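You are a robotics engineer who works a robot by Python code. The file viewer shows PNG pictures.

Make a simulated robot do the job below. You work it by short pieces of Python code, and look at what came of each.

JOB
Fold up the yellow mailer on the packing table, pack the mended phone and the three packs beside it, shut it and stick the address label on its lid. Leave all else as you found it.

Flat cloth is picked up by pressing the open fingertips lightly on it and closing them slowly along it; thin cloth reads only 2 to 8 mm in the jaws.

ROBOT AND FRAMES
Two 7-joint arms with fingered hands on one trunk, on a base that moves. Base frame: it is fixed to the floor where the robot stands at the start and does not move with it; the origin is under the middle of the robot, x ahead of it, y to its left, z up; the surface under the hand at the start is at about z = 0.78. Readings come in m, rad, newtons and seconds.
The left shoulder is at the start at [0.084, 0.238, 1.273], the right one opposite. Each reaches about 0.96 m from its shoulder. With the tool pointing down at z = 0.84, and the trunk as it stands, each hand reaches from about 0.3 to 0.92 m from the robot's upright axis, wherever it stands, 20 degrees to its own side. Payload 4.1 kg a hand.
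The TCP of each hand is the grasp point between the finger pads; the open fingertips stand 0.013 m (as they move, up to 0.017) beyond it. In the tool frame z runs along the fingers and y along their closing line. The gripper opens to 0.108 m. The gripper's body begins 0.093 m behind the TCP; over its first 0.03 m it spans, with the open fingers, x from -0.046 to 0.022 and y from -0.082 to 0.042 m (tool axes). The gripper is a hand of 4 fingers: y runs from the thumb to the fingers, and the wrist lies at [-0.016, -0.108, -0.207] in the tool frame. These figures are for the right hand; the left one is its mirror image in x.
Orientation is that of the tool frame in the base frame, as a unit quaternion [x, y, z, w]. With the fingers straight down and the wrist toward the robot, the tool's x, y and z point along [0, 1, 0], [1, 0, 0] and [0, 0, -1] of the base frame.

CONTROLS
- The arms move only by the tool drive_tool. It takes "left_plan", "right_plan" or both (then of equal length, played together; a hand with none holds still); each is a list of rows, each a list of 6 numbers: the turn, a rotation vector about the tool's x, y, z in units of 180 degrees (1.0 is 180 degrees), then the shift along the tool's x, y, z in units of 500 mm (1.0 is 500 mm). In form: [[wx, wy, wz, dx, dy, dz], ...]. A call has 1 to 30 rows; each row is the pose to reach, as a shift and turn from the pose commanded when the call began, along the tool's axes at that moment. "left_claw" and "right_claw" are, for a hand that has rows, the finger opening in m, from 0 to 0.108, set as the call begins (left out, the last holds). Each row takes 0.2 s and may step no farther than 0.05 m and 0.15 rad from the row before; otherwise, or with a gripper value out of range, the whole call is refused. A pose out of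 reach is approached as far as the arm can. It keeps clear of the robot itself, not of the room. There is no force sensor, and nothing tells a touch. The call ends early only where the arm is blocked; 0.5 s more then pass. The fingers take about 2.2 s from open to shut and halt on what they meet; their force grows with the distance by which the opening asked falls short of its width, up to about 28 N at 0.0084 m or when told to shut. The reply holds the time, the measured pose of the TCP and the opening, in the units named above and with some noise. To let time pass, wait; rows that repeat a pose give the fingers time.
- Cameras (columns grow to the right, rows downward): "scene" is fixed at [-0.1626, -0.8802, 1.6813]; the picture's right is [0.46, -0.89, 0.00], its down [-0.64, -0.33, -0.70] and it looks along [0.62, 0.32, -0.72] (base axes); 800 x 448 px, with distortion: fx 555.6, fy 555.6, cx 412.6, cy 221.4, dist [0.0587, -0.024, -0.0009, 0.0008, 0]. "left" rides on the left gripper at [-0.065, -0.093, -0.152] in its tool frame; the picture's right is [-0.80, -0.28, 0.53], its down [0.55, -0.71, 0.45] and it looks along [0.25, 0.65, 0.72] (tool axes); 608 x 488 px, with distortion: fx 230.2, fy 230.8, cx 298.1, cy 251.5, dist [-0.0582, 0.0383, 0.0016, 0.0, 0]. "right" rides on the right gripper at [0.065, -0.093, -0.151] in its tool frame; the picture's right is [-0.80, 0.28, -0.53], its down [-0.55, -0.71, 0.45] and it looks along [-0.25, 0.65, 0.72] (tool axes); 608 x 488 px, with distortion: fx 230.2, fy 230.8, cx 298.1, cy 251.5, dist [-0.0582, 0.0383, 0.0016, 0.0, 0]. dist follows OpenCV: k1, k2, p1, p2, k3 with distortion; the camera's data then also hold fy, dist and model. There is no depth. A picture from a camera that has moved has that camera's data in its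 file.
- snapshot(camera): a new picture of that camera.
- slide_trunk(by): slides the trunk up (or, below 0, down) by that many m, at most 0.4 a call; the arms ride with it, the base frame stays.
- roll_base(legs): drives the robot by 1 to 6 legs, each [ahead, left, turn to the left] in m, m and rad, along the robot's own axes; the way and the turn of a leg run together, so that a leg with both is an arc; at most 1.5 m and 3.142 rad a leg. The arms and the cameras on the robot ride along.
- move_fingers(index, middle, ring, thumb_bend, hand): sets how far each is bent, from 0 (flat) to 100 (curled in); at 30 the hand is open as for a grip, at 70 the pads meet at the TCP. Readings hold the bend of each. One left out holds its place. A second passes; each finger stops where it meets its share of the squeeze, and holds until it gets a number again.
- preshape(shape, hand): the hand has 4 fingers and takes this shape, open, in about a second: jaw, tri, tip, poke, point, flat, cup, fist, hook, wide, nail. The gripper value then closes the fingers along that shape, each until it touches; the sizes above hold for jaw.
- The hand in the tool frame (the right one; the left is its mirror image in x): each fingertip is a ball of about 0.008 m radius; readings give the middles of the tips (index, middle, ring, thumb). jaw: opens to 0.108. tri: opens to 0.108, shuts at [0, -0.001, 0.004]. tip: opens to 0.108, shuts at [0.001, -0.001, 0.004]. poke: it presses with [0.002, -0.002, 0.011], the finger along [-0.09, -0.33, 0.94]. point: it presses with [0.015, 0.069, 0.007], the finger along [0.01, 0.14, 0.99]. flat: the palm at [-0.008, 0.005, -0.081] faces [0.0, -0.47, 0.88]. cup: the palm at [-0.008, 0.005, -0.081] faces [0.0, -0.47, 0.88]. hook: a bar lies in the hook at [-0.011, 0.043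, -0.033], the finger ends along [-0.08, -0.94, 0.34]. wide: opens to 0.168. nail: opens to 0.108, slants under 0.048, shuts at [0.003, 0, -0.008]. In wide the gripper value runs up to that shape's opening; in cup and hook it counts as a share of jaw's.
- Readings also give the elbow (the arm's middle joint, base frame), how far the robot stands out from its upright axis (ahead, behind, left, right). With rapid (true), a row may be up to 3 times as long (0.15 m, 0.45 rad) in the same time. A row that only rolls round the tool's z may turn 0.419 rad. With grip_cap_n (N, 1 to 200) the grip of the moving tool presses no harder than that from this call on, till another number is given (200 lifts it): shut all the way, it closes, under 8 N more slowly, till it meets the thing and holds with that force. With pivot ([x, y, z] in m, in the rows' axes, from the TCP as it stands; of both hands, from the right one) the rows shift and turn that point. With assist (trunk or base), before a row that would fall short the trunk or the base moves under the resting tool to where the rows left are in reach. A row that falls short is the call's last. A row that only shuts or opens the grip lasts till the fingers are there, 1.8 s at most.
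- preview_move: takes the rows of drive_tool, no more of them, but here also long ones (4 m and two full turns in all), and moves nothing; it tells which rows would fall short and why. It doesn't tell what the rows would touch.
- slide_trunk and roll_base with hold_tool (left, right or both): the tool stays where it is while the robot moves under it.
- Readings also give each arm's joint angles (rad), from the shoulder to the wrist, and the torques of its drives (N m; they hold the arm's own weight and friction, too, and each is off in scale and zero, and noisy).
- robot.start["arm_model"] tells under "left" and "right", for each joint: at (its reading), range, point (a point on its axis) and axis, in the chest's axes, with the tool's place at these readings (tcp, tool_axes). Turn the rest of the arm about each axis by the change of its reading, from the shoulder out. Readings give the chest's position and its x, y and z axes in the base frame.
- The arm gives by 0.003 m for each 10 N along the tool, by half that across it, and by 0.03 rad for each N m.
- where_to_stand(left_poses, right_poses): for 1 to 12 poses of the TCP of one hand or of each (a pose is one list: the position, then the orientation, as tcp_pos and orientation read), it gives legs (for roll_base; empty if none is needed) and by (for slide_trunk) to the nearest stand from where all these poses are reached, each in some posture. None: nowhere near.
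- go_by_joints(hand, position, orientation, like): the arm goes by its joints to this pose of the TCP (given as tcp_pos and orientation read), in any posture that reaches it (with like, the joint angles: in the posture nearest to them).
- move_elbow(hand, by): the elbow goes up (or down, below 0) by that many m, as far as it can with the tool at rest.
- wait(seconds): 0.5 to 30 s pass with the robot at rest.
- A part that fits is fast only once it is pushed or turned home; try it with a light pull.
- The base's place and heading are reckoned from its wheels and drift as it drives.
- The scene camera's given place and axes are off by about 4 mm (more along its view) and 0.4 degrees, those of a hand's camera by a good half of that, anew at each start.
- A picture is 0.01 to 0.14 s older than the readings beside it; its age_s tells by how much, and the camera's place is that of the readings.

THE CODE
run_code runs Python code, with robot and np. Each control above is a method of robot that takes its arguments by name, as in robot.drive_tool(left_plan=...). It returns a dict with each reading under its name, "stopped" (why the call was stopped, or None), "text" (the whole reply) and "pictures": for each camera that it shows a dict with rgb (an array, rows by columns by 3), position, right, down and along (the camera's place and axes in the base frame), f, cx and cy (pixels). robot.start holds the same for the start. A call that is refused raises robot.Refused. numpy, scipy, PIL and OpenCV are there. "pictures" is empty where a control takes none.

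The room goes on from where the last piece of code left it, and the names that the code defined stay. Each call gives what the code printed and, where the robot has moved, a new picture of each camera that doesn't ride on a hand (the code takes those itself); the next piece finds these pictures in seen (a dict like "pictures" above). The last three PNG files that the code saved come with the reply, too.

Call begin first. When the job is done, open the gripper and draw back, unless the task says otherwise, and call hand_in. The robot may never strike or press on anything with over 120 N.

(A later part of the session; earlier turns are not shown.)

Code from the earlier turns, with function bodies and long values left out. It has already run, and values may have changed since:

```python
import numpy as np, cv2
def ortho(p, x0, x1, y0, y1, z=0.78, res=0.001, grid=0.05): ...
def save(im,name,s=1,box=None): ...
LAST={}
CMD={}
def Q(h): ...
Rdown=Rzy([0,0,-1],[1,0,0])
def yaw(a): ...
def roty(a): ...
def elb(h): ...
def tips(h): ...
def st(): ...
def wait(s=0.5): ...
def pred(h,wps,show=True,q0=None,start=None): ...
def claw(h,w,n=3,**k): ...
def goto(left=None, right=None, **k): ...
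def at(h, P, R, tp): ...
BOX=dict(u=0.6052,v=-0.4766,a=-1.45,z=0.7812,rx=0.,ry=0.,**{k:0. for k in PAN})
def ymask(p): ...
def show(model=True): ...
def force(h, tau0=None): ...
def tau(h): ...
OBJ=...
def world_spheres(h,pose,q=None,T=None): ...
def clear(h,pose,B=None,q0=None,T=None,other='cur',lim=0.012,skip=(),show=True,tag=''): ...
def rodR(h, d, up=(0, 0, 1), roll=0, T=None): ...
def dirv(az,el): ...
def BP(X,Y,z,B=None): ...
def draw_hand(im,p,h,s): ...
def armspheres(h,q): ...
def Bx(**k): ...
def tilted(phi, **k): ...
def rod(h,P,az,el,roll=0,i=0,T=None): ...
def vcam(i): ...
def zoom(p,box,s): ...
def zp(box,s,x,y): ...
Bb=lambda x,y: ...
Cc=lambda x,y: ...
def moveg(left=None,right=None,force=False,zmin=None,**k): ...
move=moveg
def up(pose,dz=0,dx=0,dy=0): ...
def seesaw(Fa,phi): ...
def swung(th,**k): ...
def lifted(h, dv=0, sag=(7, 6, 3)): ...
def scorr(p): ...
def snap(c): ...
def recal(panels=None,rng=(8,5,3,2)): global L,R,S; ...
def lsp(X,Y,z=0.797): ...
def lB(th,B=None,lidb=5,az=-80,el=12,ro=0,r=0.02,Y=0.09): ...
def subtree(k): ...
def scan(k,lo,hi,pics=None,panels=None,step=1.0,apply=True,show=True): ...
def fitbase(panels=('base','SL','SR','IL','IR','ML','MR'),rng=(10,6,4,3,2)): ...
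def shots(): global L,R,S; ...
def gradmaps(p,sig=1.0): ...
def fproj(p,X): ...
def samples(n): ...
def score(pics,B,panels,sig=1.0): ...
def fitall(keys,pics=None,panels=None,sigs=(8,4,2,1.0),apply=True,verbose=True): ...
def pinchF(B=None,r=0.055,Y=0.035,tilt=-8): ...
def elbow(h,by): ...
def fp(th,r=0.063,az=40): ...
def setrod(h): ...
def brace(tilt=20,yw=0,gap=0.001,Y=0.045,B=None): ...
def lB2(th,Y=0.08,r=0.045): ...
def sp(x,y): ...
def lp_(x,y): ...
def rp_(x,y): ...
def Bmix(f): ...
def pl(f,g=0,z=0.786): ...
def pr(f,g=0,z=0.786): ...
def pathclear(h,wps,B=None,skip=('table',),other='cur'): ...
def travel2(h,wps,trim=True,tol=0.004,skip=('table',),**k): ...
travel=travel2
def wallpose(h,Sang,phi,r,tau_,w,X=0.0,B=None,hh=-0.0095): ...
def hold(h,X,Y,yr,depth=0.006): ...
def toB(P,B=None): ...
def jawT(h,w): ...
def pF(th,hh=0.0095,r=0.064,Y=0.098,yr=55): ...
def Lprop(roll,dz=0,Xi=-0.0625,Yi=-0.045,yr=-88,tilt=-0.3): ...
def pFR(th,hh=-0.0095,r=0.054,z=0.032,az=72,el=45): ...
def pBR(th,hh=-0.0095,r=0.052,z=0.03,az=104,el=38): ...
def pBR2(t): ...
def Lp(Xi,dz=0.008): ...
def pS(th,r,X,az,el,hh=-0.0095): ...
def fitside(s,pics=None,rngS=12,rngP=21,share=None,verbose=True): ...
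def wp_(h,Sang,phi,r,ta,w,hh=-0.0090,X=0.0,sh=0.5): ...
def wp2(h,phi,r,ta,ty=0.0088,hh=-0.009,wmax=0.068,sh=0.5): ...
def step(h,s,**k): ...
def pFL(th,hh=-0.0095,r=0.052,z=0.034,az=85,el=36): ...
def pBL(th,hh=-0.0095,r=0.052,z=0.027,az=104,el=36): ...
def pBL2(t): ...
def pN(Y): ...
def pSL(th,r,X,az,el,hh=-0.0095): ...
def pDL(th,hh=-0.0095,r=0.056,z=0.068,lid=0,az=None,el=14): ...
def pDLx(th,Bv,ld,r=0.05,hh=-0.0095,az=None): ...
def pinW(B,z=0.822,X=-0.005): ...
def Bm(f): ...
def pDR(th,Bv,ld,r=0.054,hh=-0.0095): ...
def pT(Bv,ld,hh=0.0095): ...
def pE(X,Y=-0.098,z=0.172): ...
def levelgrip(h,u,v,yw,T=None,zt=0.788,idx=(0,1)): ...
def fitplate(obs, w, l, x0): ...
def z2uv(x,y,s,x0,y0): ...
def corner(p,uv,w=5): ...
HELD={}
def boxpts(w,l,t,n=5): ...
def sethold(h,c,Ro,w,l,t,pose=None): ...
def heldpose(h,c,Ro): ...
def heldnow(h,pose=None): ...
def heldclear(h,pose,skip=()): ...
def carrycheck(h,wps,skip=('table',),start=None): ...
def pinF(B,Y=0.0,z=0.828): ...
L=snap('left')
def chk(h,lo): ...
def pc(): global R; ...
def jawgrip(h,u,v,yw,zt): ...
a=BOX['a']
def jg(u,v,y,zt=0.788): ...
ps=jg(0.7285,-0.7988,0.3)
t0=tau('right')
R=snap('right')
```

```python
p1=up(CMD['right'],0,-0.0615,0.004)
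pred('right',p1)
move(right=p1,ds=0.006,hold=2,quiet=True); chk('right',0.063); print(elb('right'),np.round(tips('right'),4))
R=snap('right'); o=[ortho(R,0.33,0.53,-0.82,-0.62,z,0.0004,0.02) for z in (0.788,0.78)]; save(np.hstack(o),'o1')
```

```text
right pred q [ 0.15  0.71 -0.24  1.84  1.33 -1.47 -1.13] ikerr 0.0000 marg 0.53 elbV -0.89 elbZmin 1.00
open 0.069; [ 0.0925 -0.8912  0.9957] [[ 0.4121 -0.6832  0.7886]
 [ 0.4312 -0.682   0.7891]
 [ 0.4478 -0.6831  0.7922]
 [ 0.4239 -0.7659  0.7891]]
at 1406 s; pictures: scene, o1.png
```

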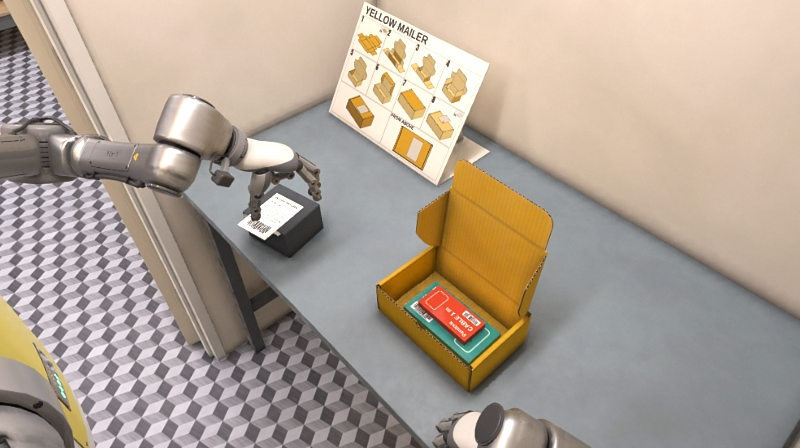

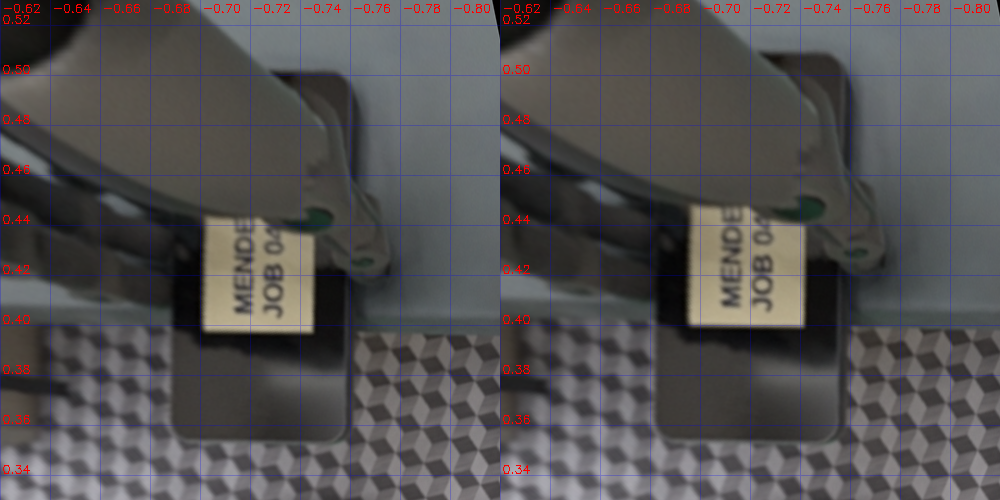

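```python
p1=up(CMD['right'],0,-0.002,0); move(right=p1,hold=2,quiet=True)
claw('right',0.092,7)
move(right=up(p1,0.012),ds=0.006,quiet=True)
R=snap('right'); o1_=ortho(R,0.33,0.53,-0.82,-0.62,0.788,0.0004,0.02)
ps=jg(0.3805,-0.7235,89.3,zt=0.7815)
clear('right',ps,lim=0.03)
goto(right=up(ps,0.018),ds=0.012); print(np.round(tips('right'),4),elb('right')); t0=tau('right')
move(right=ps,ds=0.004,hold=2,quiet=True,zmin=0.775); print(np.round(tips('right'),4),np.round(force('right',t0),1))
R0=snap('right'); save(np.hstack([o1_,ortho(R0,0.33,0.53,-0.82,-0.62,0.788,0.0004,0.02)]),'o1'); save(R0,'r',3,box=(170,190,470,460))
```

```text
right ik 0.000 marg 0.54 elb [ 0.05 -0.9   0.99] | table-ringD -0
right err mm [-0.3 -1.4  0.3] rot [-0.005 -0.004 -0.004] open 0.0923
[[ 0.3647 -0.6722  0.7989]
 [ 0.3835 -0.6712  0.8004]
 [ 0.4008 -0.6715  0.8023]
 [ 0.3769 -0.7785  0.7995]] [ 0.0481 -0.9083  0.9988]
[[ 0.3651 -0.6724  0.7803]
 [ 0.3839 -0.6714  0.7818]
 [ 0.4012 -0.6717  0.7836]
 [ 0.3772 -0.7787  0.781 ]] [ 0.2 -0.2  0.3]
at 1415 s; pictures: scene, o1.png, r.png
```

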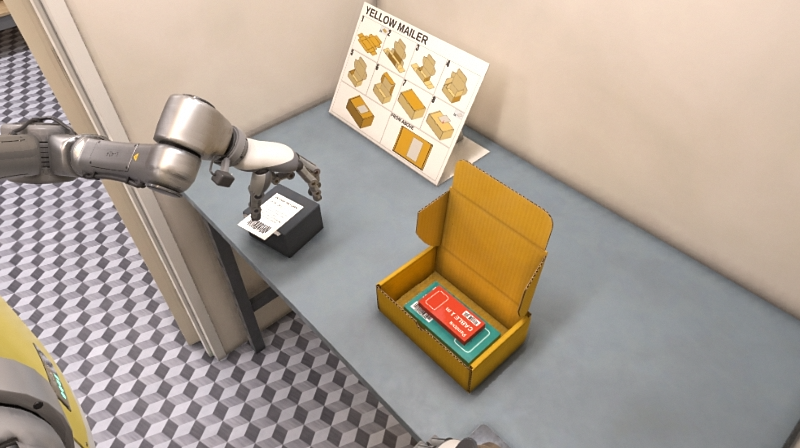

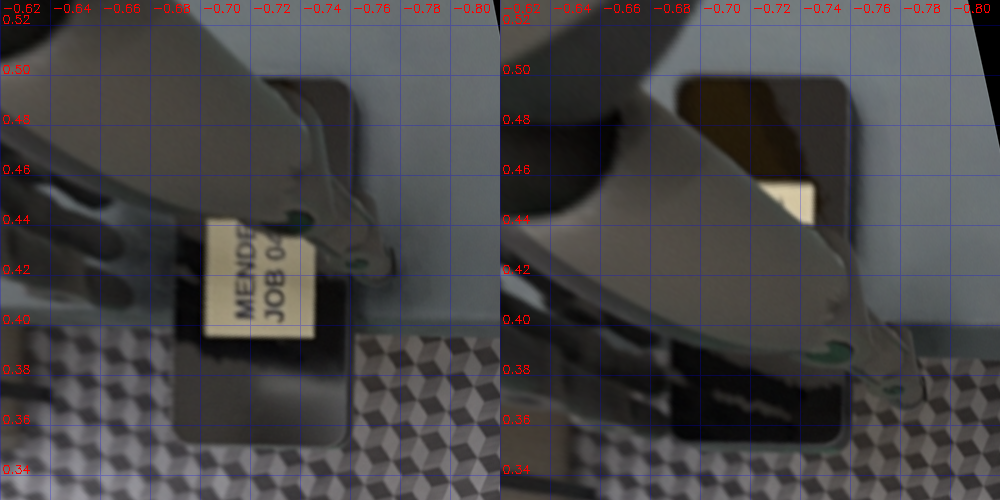

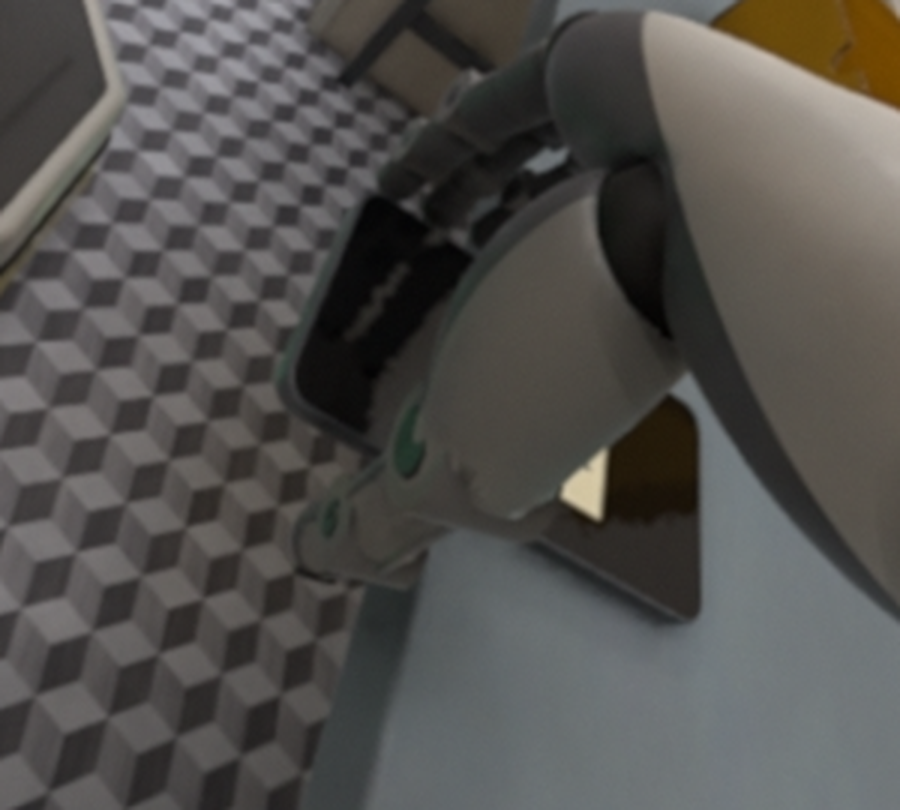

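```python
c=np.array([0.3835,-0.724,0.7818]); Rt=roty(5)
ps2=(c+Rt.apply(CMD['right'][0]-c)+[-0.0005,0,0.0012],Rt*CMD['right'][1])
move(right=ps2,ds=0.004,dr=0.03,hold=2,quiet=True,zmin=0.775,force=True); print(np.round(tips('right'),4),np.round(force('right',t0),1))
R0=snap('right')
claw('right',0.066,8,grip_cap_n=7); print(LAST['right_opening'],np.round(tips('right'),4))
claw('right',0.056,5,grip_cap_n=24); wait(0.5); print(LAST['right_opening'],np.round(tips('right'),4),np.round(force('right',t0),1))
R1=snap('right'); save(np.hstack([p['rgb'][190:430,220:440] for p in (R0,R1)]),'r',4); save(ortho(R1,0.33,0.53,-0.82,-0.62,0.788,0.0004,0.02),'o1')
```

```text
[[ 0.365  -0.6712  0.7837]
 [ 0.3839 -0.6702  0.7836]
 [ 0.4013 -0.6705  0.7839]
 [ 0.3772 -0.7775  0.783 ]] [ 0.6 -0.   0.9]
0.0674 [[ 0.3646 -0.6818  0.7835]
 [ 0.3823 -0.6824  0.7833]
 [ 0.4009 -0.6809  0.7848]
 [ 0.3761 -0.7649  0.7826]]
0.0622 [[ 0.364  -0.6824  0.7841]
 [ 0.3824 -0.6825  0.7834]
 [ 0.4004 -0.6821  0.784 ]
 [ 0.3756 -0.7643  0.7836]] [ 0.8 -0.4  1. ]
at 1422 s; pictures: scene, r.png, o1.png
```

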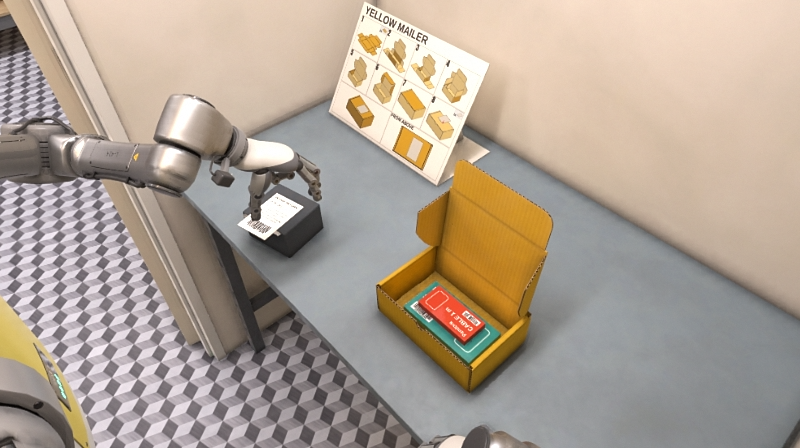

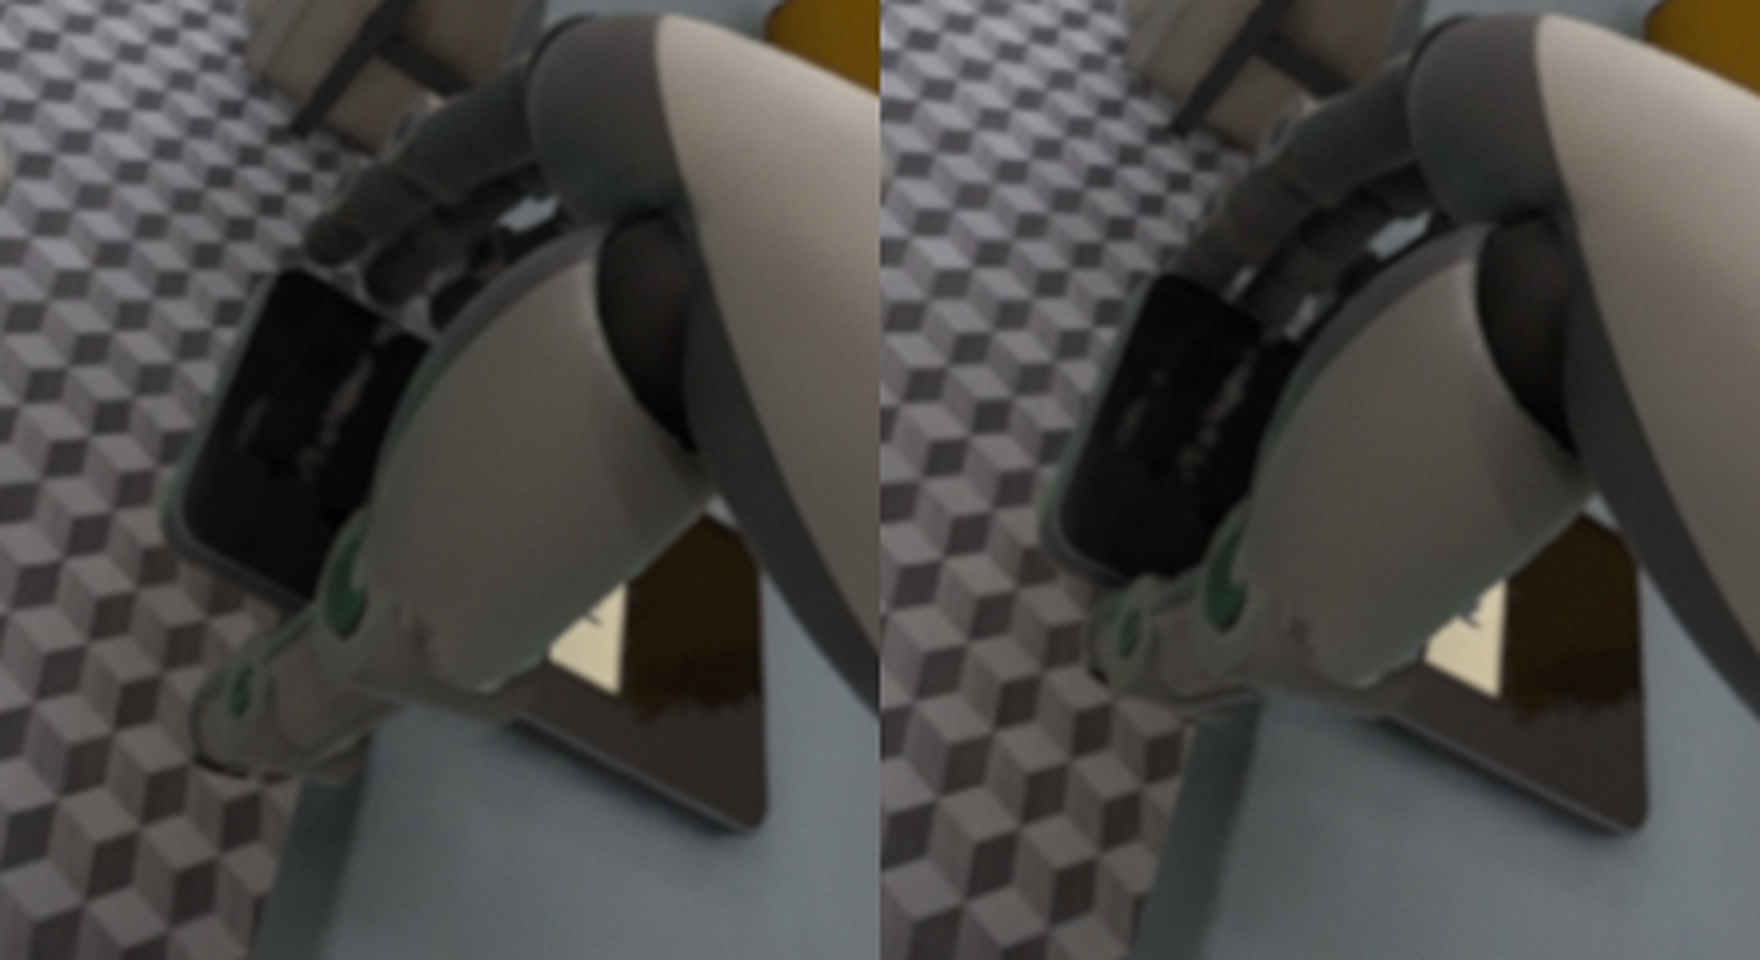

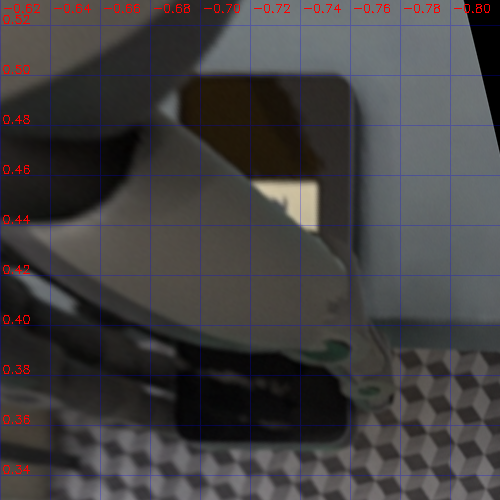

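```python
sethold('right',[0.4265,-0.7245,0.788],yaw(89.3),0.071,0.147,0.008)
cs=[z2uv(1498-880,697,4,220,190),z2uv(1506-880,583,4,220,190)]
def pc(): 
    global R
    R=snap('right'); print(LAST['right_opening'],[np.round(corner(R,c,3),2) for c in cs[:1]],np.round(np.array(LAST['right_fingertips'])[:,2],4))
pc(); p0=CMD['right']
move(right=up(p0,0.012),ds=0.003,hold=2,quiet=True,zmin=0.775,force=True); pc(); R2=R; print(np.round(tips('right'),4))
save(np.hstack([p['rgb'][190:430,220:440] for p in (R1,R2)]),'r',4)
```

```text
0.0622 [array([373.79, 363.39], dtype=float32)] [0.0041 0.0033 0.0012 0.0029]
0.0622 [array([374.  , 363.75], dtype=float32)] [0.0041 0.0039 0.0003 0.0022]
[[ 0.3643 -0.6834  0.7947]
 [ 0.3831 -0.6844  0.7933]
 [ 0.401  -0.6835  0.7954]
 [ 0.3759 -0.7662  0.7947]]
at 1423 s; pictures: scene, r.png
```

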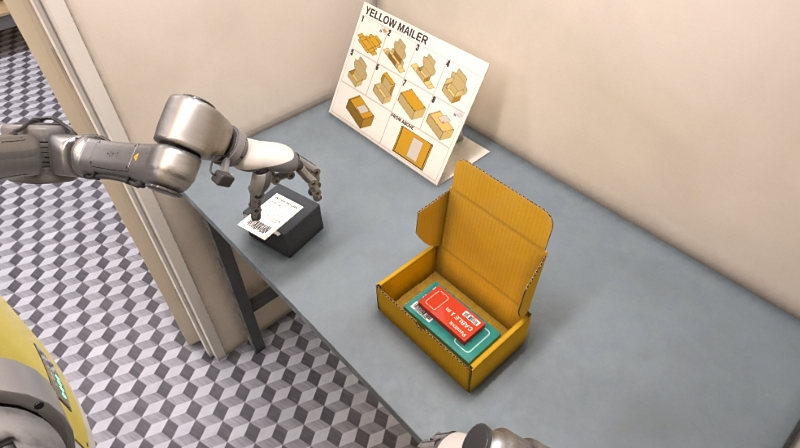

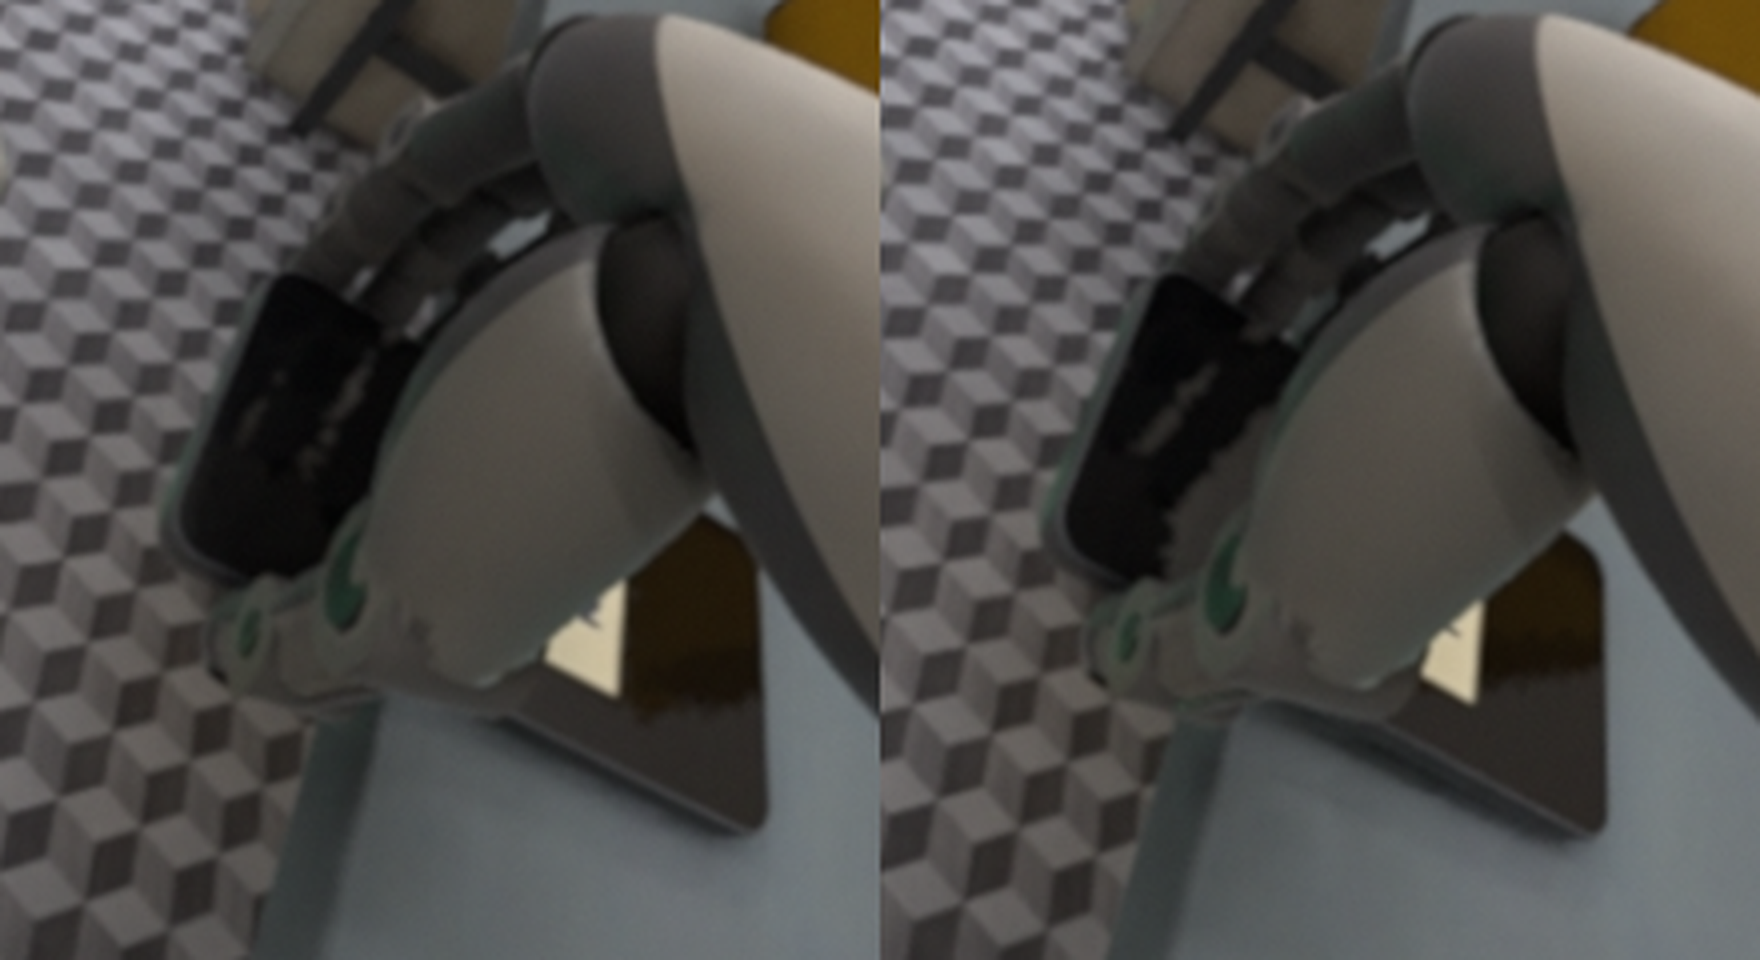

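```python
move(right=up(p0,0.0005),ds=0.003,hold=2,quiet=True,zmin=0.775,force=True); pc()
o1_=ortho(R,0.33,0.53,-0.82,-0.62,0.788,0.0004,0.02); print(np.round(tips('right'),4))
save(np.hstack([p['rgb'][190:430,220:440] for p in (R1,R)]),'r',3); save(o1_,'o1')
```

```text
0.0622 [array([373.59, 363.71], dtype=float32)] [0.0041 0.0044 0.0003 0.0024]
[[ 0.3635 -0.6837  0.7837]
 [ 0.3821 -0.685   0.7818]
 [ 0.4002 -0.6838  0.7845]
 [ 0.3751 -0.7658  0.7835]]
at 1425 s; pictures: scene, r.png, o1.png
```

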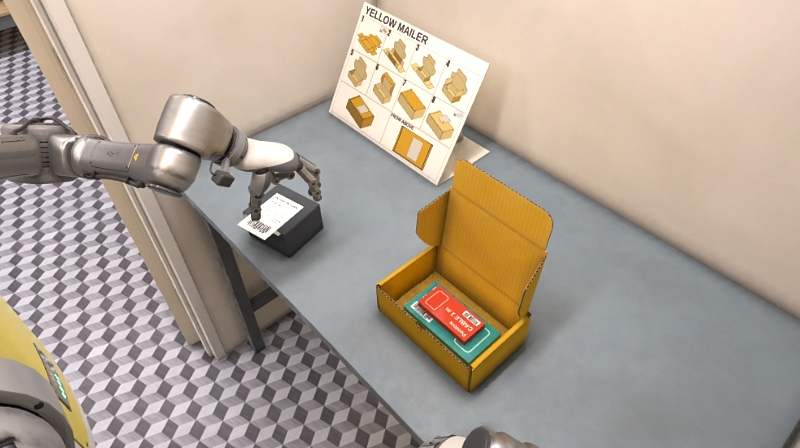

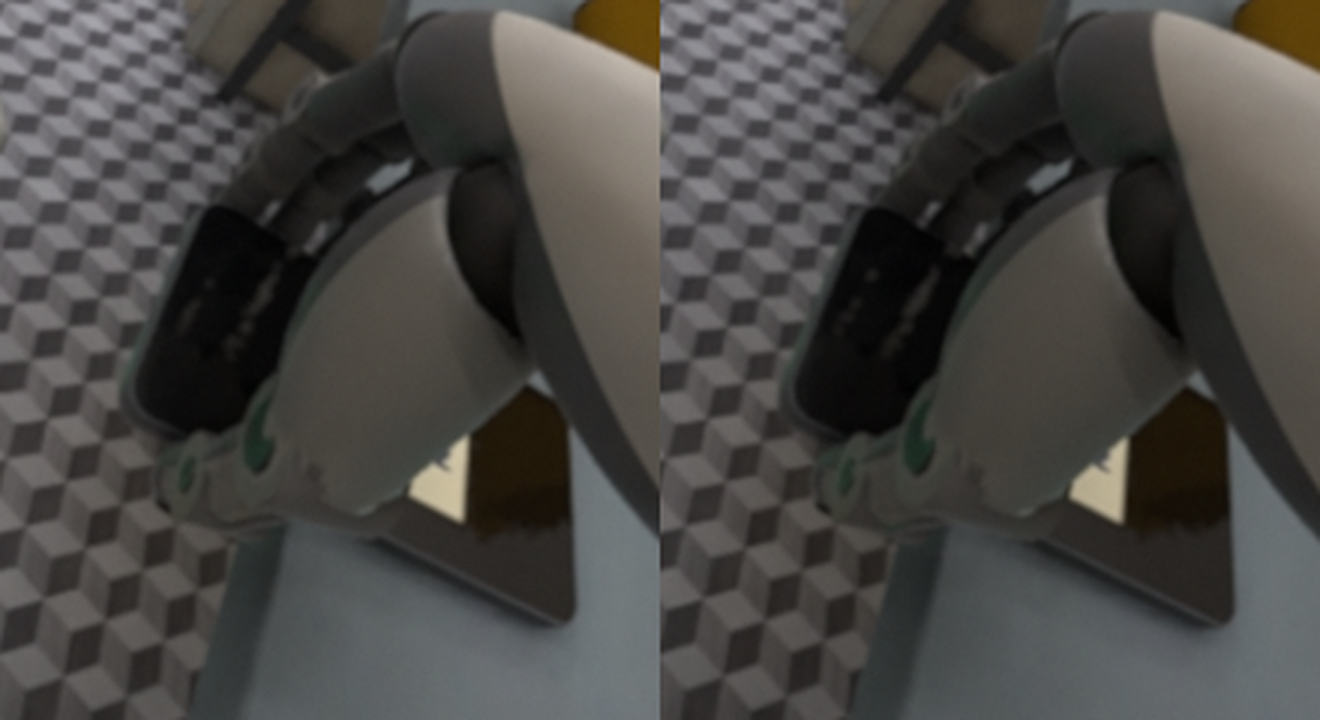

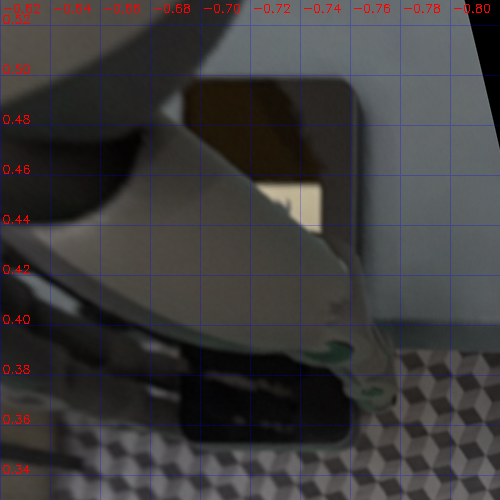

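```python
PHGRIP=CMD['right']
claw('right',0.090,7); HELD.clear()
move(right=up(CMD['right'],0.05),ds=0.008,quiet=True,zmin=0.775,force=True)
OBJ['phone']=((0.4255,-0.726,0.784),(0.074,0.036,0.004),-1)
R=snap('right'); o1_=ortho(R,0.33,0.53,-0.82,-0.62,0.788,0.0004,0.02)
claw('right',0.074,4)
travel('right',[(np.array([0.44,-0.70,0.90]),yaw(60)*Rdown),(np.array([0.52,-0.55,0.91]),yaw(0)*Rdown),(np.array([0.60,-0.512,0.89]),yaw(a)*Rdown)])
shots(); fitall(['u','v','a'],pics=[R,L],sigs=(4,2,1.0)); a=BOX['a']
save(np.hstack([o1_,ortho(R,0.50,0.70,-0.62,-0.42,0.816,0.0004,0.02)]),'o1'); print(tips('right'))
```

```text
{'u': 0.6003, 'v': -0.522, 'a': -1.7} score 0.82
[[ 0.6447 -0.5061  0.884 ]
 [ 0.6449 -0.5248  0.8849]
 [ 0.6446 -0.5412  0.8892]
 [ 0.5558 -0.5165  0.8857]]
at 1441 s; pictures: scene, o1.png
```

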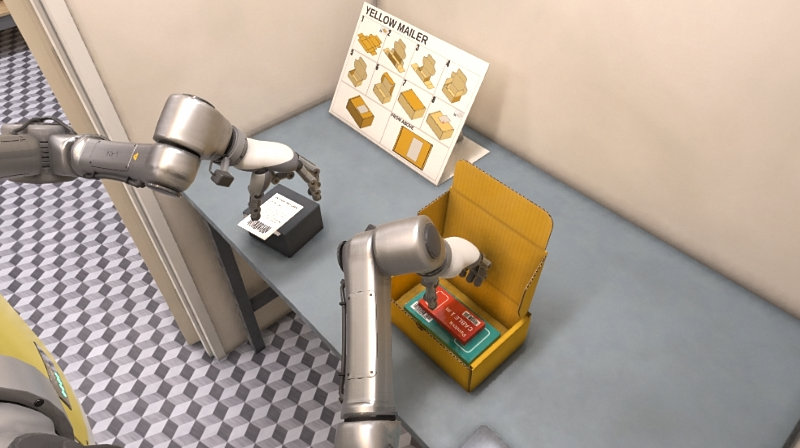

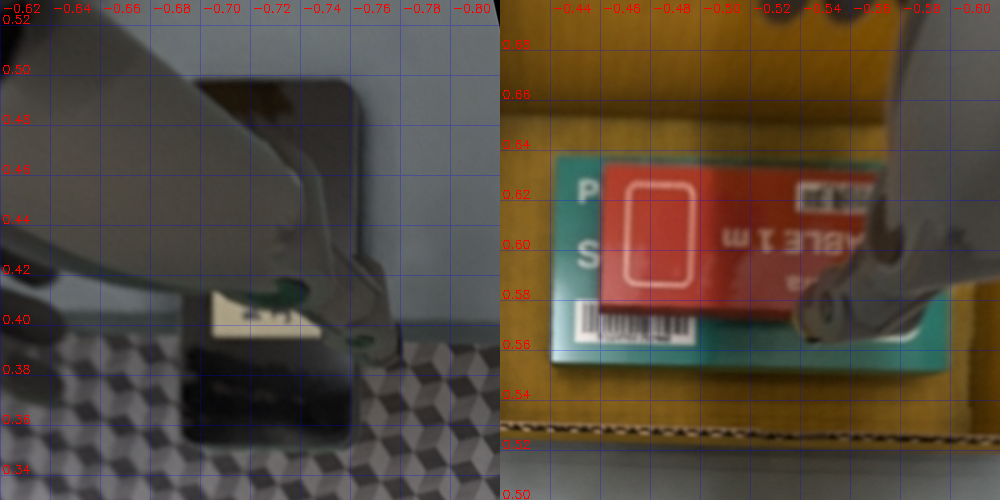

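```python
ps=jg(0.6045,-0.520,-2,zt=0.8108); clear('right',ps,lim=0.03); t0=tau('right')
move(right=ps,ds=0.01,hold=2,quiet=True); print(np.round(tips('right'),4),np.round(force('right',t0),1))
claw('right',0.044,8,grip_cap_n=12); wait(0.5); print(LAST['right_opening'])
Tm=tips('right'); mid=(Tm[1]+Tm[3])/2
sethold('right',[mid[0],-0.520,0.8165],yaw(-2),0.056,0.12,0.015)
wK=[heldpose('right',[0.603,-0.52,0.895],yaw(-2)),heldpose('right',[0.535,-0.52,0.90],yaw(-2)),heldpose('right',[0.535,-0.76,0.90],yaw(0)),heldpose('right',[0.585,-0.775,0.82],yaw(0))]
carrycheck('right',wK)
move(right=wK[0],ds=0.01,quiet=True); chk('right',0.046)
move(right=wK[1:3],ds=0.015,quiet=True); chk('right',0.046)
goto(right=wK[3],ds=0.015); chk('right',0.046); t0=tau('right')
for z in (0.80,0.797,0.7945,0.792):
    move(right=heldpose('right',[0.585,-0.775,z],yaw(0)),ds=0.007,hold=1,quiet=True); f=force('right',t0); print(z,np.round(f,1),np.round(heldnow('right')[0],4),LAST['right_opening'])
    if f[2]>3: break
claw('right',0.090,8); move(right=up(CMD['right'],0.06),ds=0.015,quiet=True); HELD.clear()
R=snap('right'); save(ortho(R,0.50,0.68,-0.87,-0.67,0.795,0.0004,0.02),'o1')
```

```text
right ik 0.000 marg 0.61 elb [ 0.21 -0.7   0.95] | B-ringP 8, lid-ringP 9, F-thumbM 17, base-indexD 20, table-indexD 22
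[[ 0.6507 -0.5052  0.8079]
 [ 0.6506 -0.5245  0.8092]
 [ 0.6502 -0.5409  0.8135]
 [ 0.5613 -0.516   0.8094]] [ 1.2 -0.   2.3]
0.0674
0 [ 0.602 -0.512  0.892] hand 13 ('lid', 'ringP') held 29 ('base',) marg 0.49 ikerr 0.000 elbV -0.70..-0.70
1 [ 0.534 -0.512  0.897] hand 23 ('F', 'thumbD') held 24 ('F',) marg 0.38 ikerr 0.000 elbV -0.71..-0.70
2 [ 0.534 -0.752  0.897] hand 22 ('DR', 'ringP') held 23 ('MR',) marg 0.38 ikerr 0.000 elbV -0.86..-0.72
3 [ 0.584 -0.767  0.817] hand 43 ('phone', 'thumbD') held 58 ('phone',) marg 0.52 ikerr 0.000 elbV -0.86..-0.84
open 0.0672; open 0.0672; right err mm [-0.3  0.2  0. ] rot [ 0.004 -0.001 -0.002] open 0.0682
open 0.0682; 0.8 [-2.8 -1.4 13.5] [ 0.5855 -0.7732  0.8063] 0.0677
at 1462 s; pictures: scene, o1.png
```

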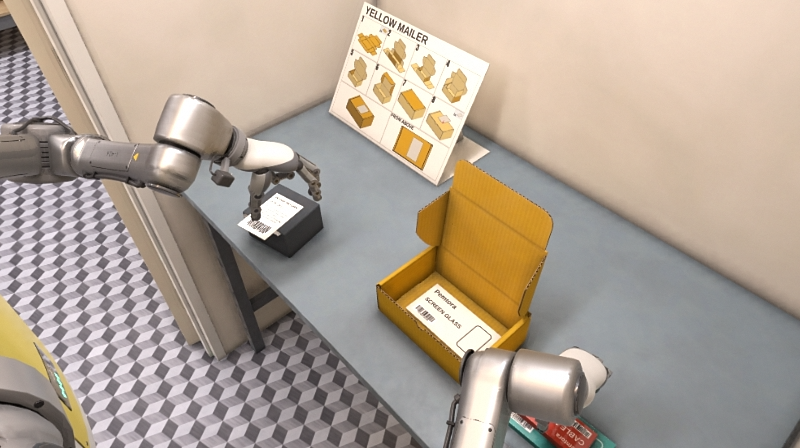

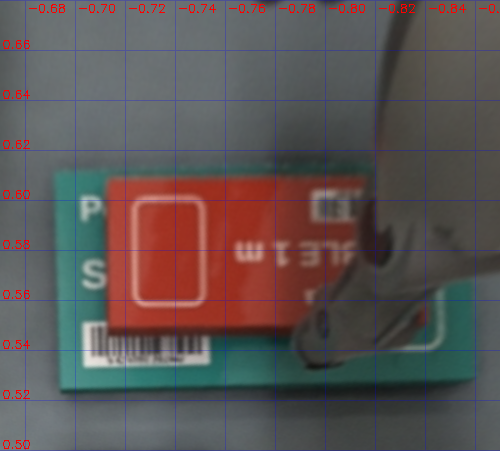

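```python
def chk2(h,lo,hi):
    print('open',LAST[h+'_opening'],end='; ')
    if not lo<LAST[h+'_opening']<hi: raise RuntimeError('grip width off')
claw('right',0.072,5)
o=ortho(R,0.50,0.68,-0.87,-0.67,0.807,0.0004,0.02)
ps=jg(0.5755,-0.771,0.5,zt=0.8035)
goto(right=up(ps,0.02),ds=0.012); R=snap('right'); save(np.hstack([o,ortho(R,0.50,0.68,-0.87,-0.67,0.807,0.0004,0.02)]),'o1'); print(tips('right')); save(R,'r',3,box=(130,190,430,460))
```

```text
right err mm [-0.5 -0.3  0.2] rot [ 0.004 -0.004  0.008] open 0.0715
[[ 0.6188 -0.7537  0.8246]
 [ 0.6193 -0.773   0.8242]
 [ 0.6192 -0.7892  0.8278]
 [ 0.5314 -0.7685  0.823 ]]
at 1467 s; pictures: scene, o1.png, r.png
```

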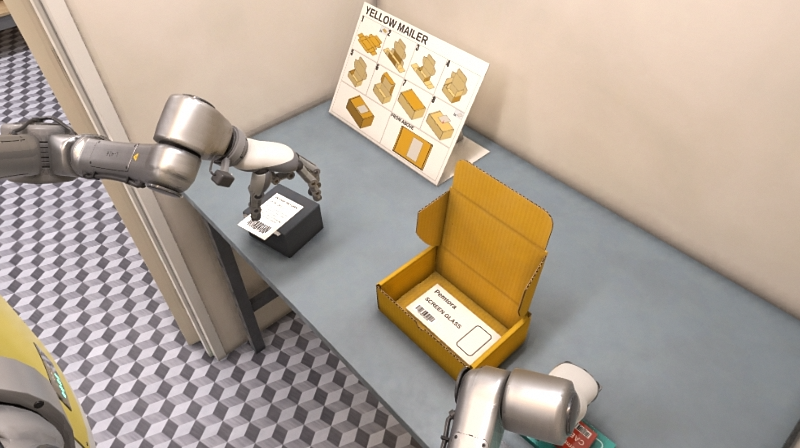

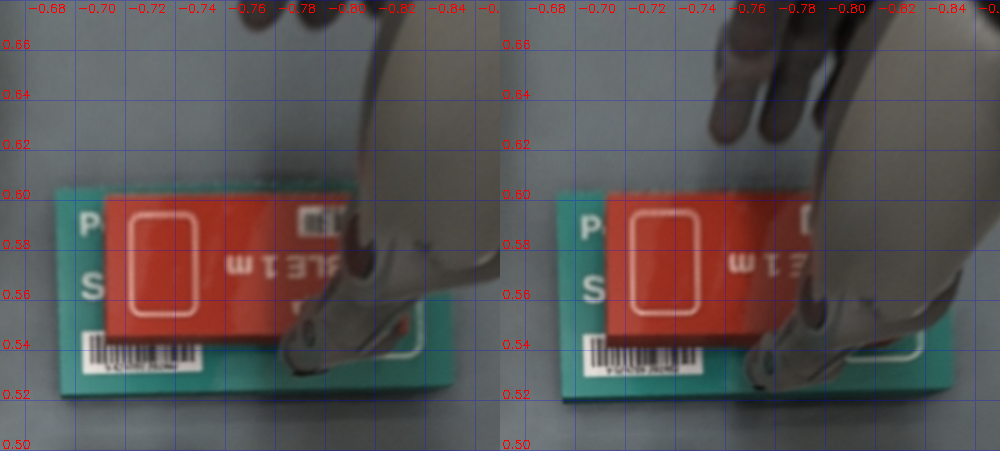

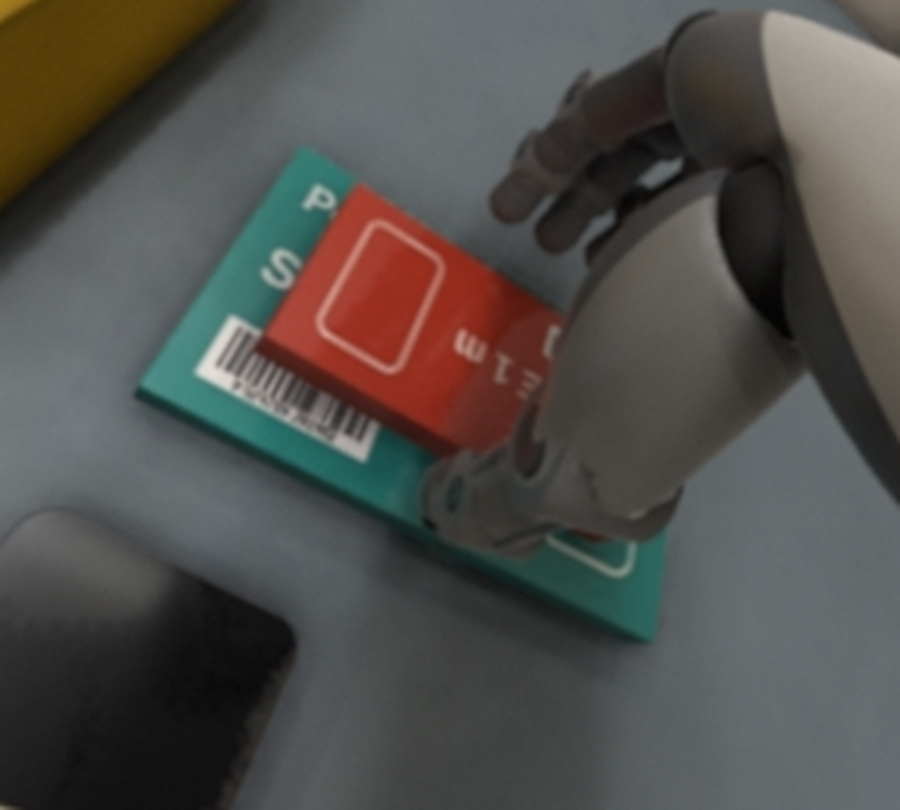

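```python
ps=jg(0.575,-0.771,0.5,zt=0.803)
move(right=ps,ds=0.006,hold=2,quiet=True); print(np.round(tips('right'),4))
claw('right',0.044,8,grip_cap_n=12); wait(0.5); chk2('right',0.046,0.054)
Tm=tips('right'); mid=(Tm[1]+Tm[3])/2
sethold('right',[mid[0],-0.772,0.8065],yaw(0.5),0.056,0.12,0.0145)
move(right=up(ps,0.008),ds=0.004,hold=1,quiet=True); chk2('right',0.046,0.054)
move(right=heldpose('right',[0.71,-0.80,0.814],yaw(0)),ds=0.012,hold=1,quiet=True); chk2('right',0.046,0.054); t0=tau('right')
for z in (0.80,0.797,0.7945,0.792):
    move(right=heldpose('right',[0.71,-0.80,z],yaw(0)),ds=0.007,hold=1,quiet=True); f=force('right',t0); print(z,np.round(f,1),np.round(heldnow('right')[0],4),LAST['right_opening'])
    if f[2]>3: break
claw('right',0.080,6); move(right=up(CMD['right'],0.05),ds=0.015,quiet=True); HELD.clear()
R=snap('right'); o=ortho(R,0.62,0.80,-0.89,-0.69,0.7945,0.0004,0.02)
claw('right',0.108,5)
goto(right=jg(0.568,-0.776,1,zt=0.835),ds=0.02)
R=snap('right'); save(np.hstack([o,ortho(R,0.48,0.66,-0.88,-0.68,0.792,0.0004,0.02)]),'o1')
```

```text
[[ 0.6187 -0.7522  0.8041]
 [ 0.6193 -0.7715  0.8036]
 [ 0.6192 -0.7877  0.8072]
 [ 0.5313 -0.7671  0.8026]]
open 0.0501; open 0.0501; open 0.0499; 0.8 [ 0.9  0.  -0.4] [ 0.7086 -0.8003  0.8004] 0.0499
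0.797 [ 1.2 -0.1 -0.7] [ 0.71   -0.8     0.7974] 0.0499
0.7945 [ 1.8 -0.3 -1.5] [ 0.7093 -0.7994  0.7942] 0.0499
0.792 [ 1.7 -0.7  0.1] [ 0.712  -0.7983  0.7922] 0.0499
right err mm [ 0.8  0.5 -1.2] rot [-0.002  0.001 -0.003] open 0.1035
at 1493 s; pictures: scene, o1.png
```

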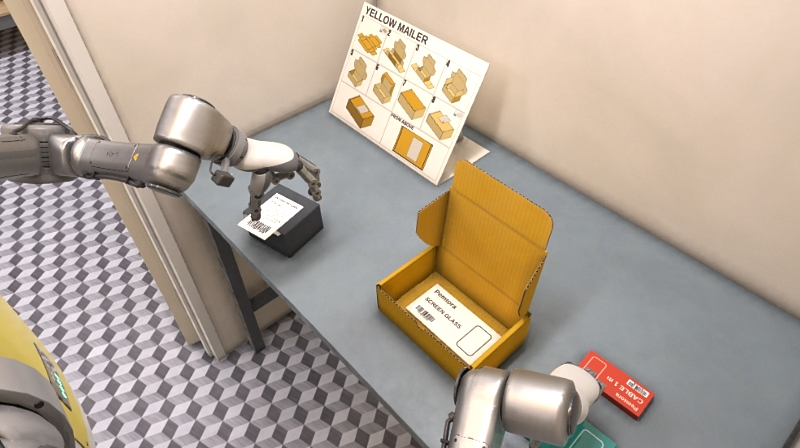

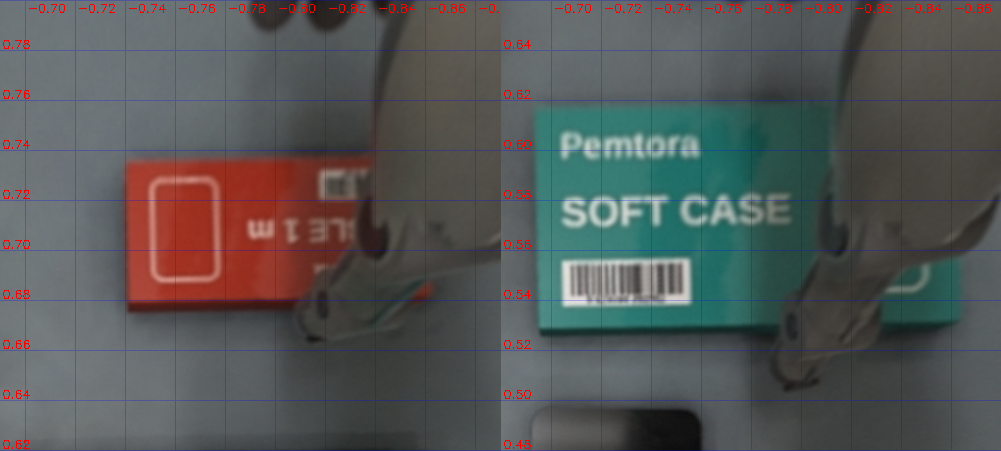

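```python
OBJ['cable']=((0.7085,-0.801,0.787),(0.028,0.061,0.0073),0.7)
ps=jg(0.575,-0.785,1.2,zt=0.7885); clear('right',ps,lim=0.03); t0=tau('right')
move(right=up(ps,0.02),ds=0.012,quiet=True); move(right=ps,ds=0.006,hold=2,quiet=True); print(np.round(tips('right'),4),np.round(force('right',t0),1))
claw('right',0.076,8,grip_cap_n=12); wait(0.5); chk2('right',0.081,0.089)
Tm=tips('right'); mid=(Tm[1]+Tm[3])/2
sethold('right',[mid[0],-0.780,0.792],yaw(1.2),0.089,0.169,0.012); a=BOX['a']
wC=[heldpose('right',[0.575,-0.78,0.81],yaw(1)),heldpose('right',[0.54,-0.765,0.90],yaw(a)),heldpose('right',BP(-0.07,0.0,0.90),yaw(a)),heldpose('right',BP(0.002,0.0,0.885),yaw(a))]
carrycheck('right',wC)
move(right=wC[0],ds=0.005,hold=1,quiet=True); chk2('right',0.081,0.089)
move(right=wC[1],ds=0.012,quiet=True); chk2('right',0.081,0.089)
move(right=wC[2],ds=0.015,quiet=True); chk2('right',0.081,0.089)
goto(right=wC[3],ds=0.012); chk2('right',0.081,0.089)
shots(); show()
```

```text
right ik 0.000 marg 0.85 elb [ 0.13 -0.84  0.97] | table-middleD 0, phone-thumbD 18
[[ 0.6374 -0.7669  0.7886]
 [ 0.6387 -0.7854  0.7877]
 [ 0.6391 -0.8037  0.7926]
 [ 0.5151 -0.7852  0.7879]] [ 0.9 -0.3  0.2]
open 0.0821; 0 [ 0.576 -0.778  0.81 ] hand 27 ('phone', 'thumbD') held 28 ('phone',) marg 0.81 ikerr 0.000 elbV -0.85..-0.84
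1 [ 0.541 -0.763  0.9  ] hand 33 ('phone', 'thumbD') held 32 ('phone',) marg 0.51 ikerr 0.000 elbV -0.86..-0.85
2 [ 0.531 -0.518  0.9  ] hand 17 ('DR', 'ringM') held 26 ('MR',) marg 0.37 ikerr 0.000 elbV -0.86..-0.71
3 [ 0.603 -0.52   0.885] hand 17 ('lid', 'ringM') held 20 ('F',) marg 0.39 ikerr 0.000 elbV -0.71..-0.71
open 0.0827; open 0.0834; open 0.0834; right err mm [ 0.3 -0.2 -0.1] rot [-0.002 -0.001 -0.001] open 0.0836
open 0.0836;
at 1510 s; pictures: scene, s.png, lr.png
```

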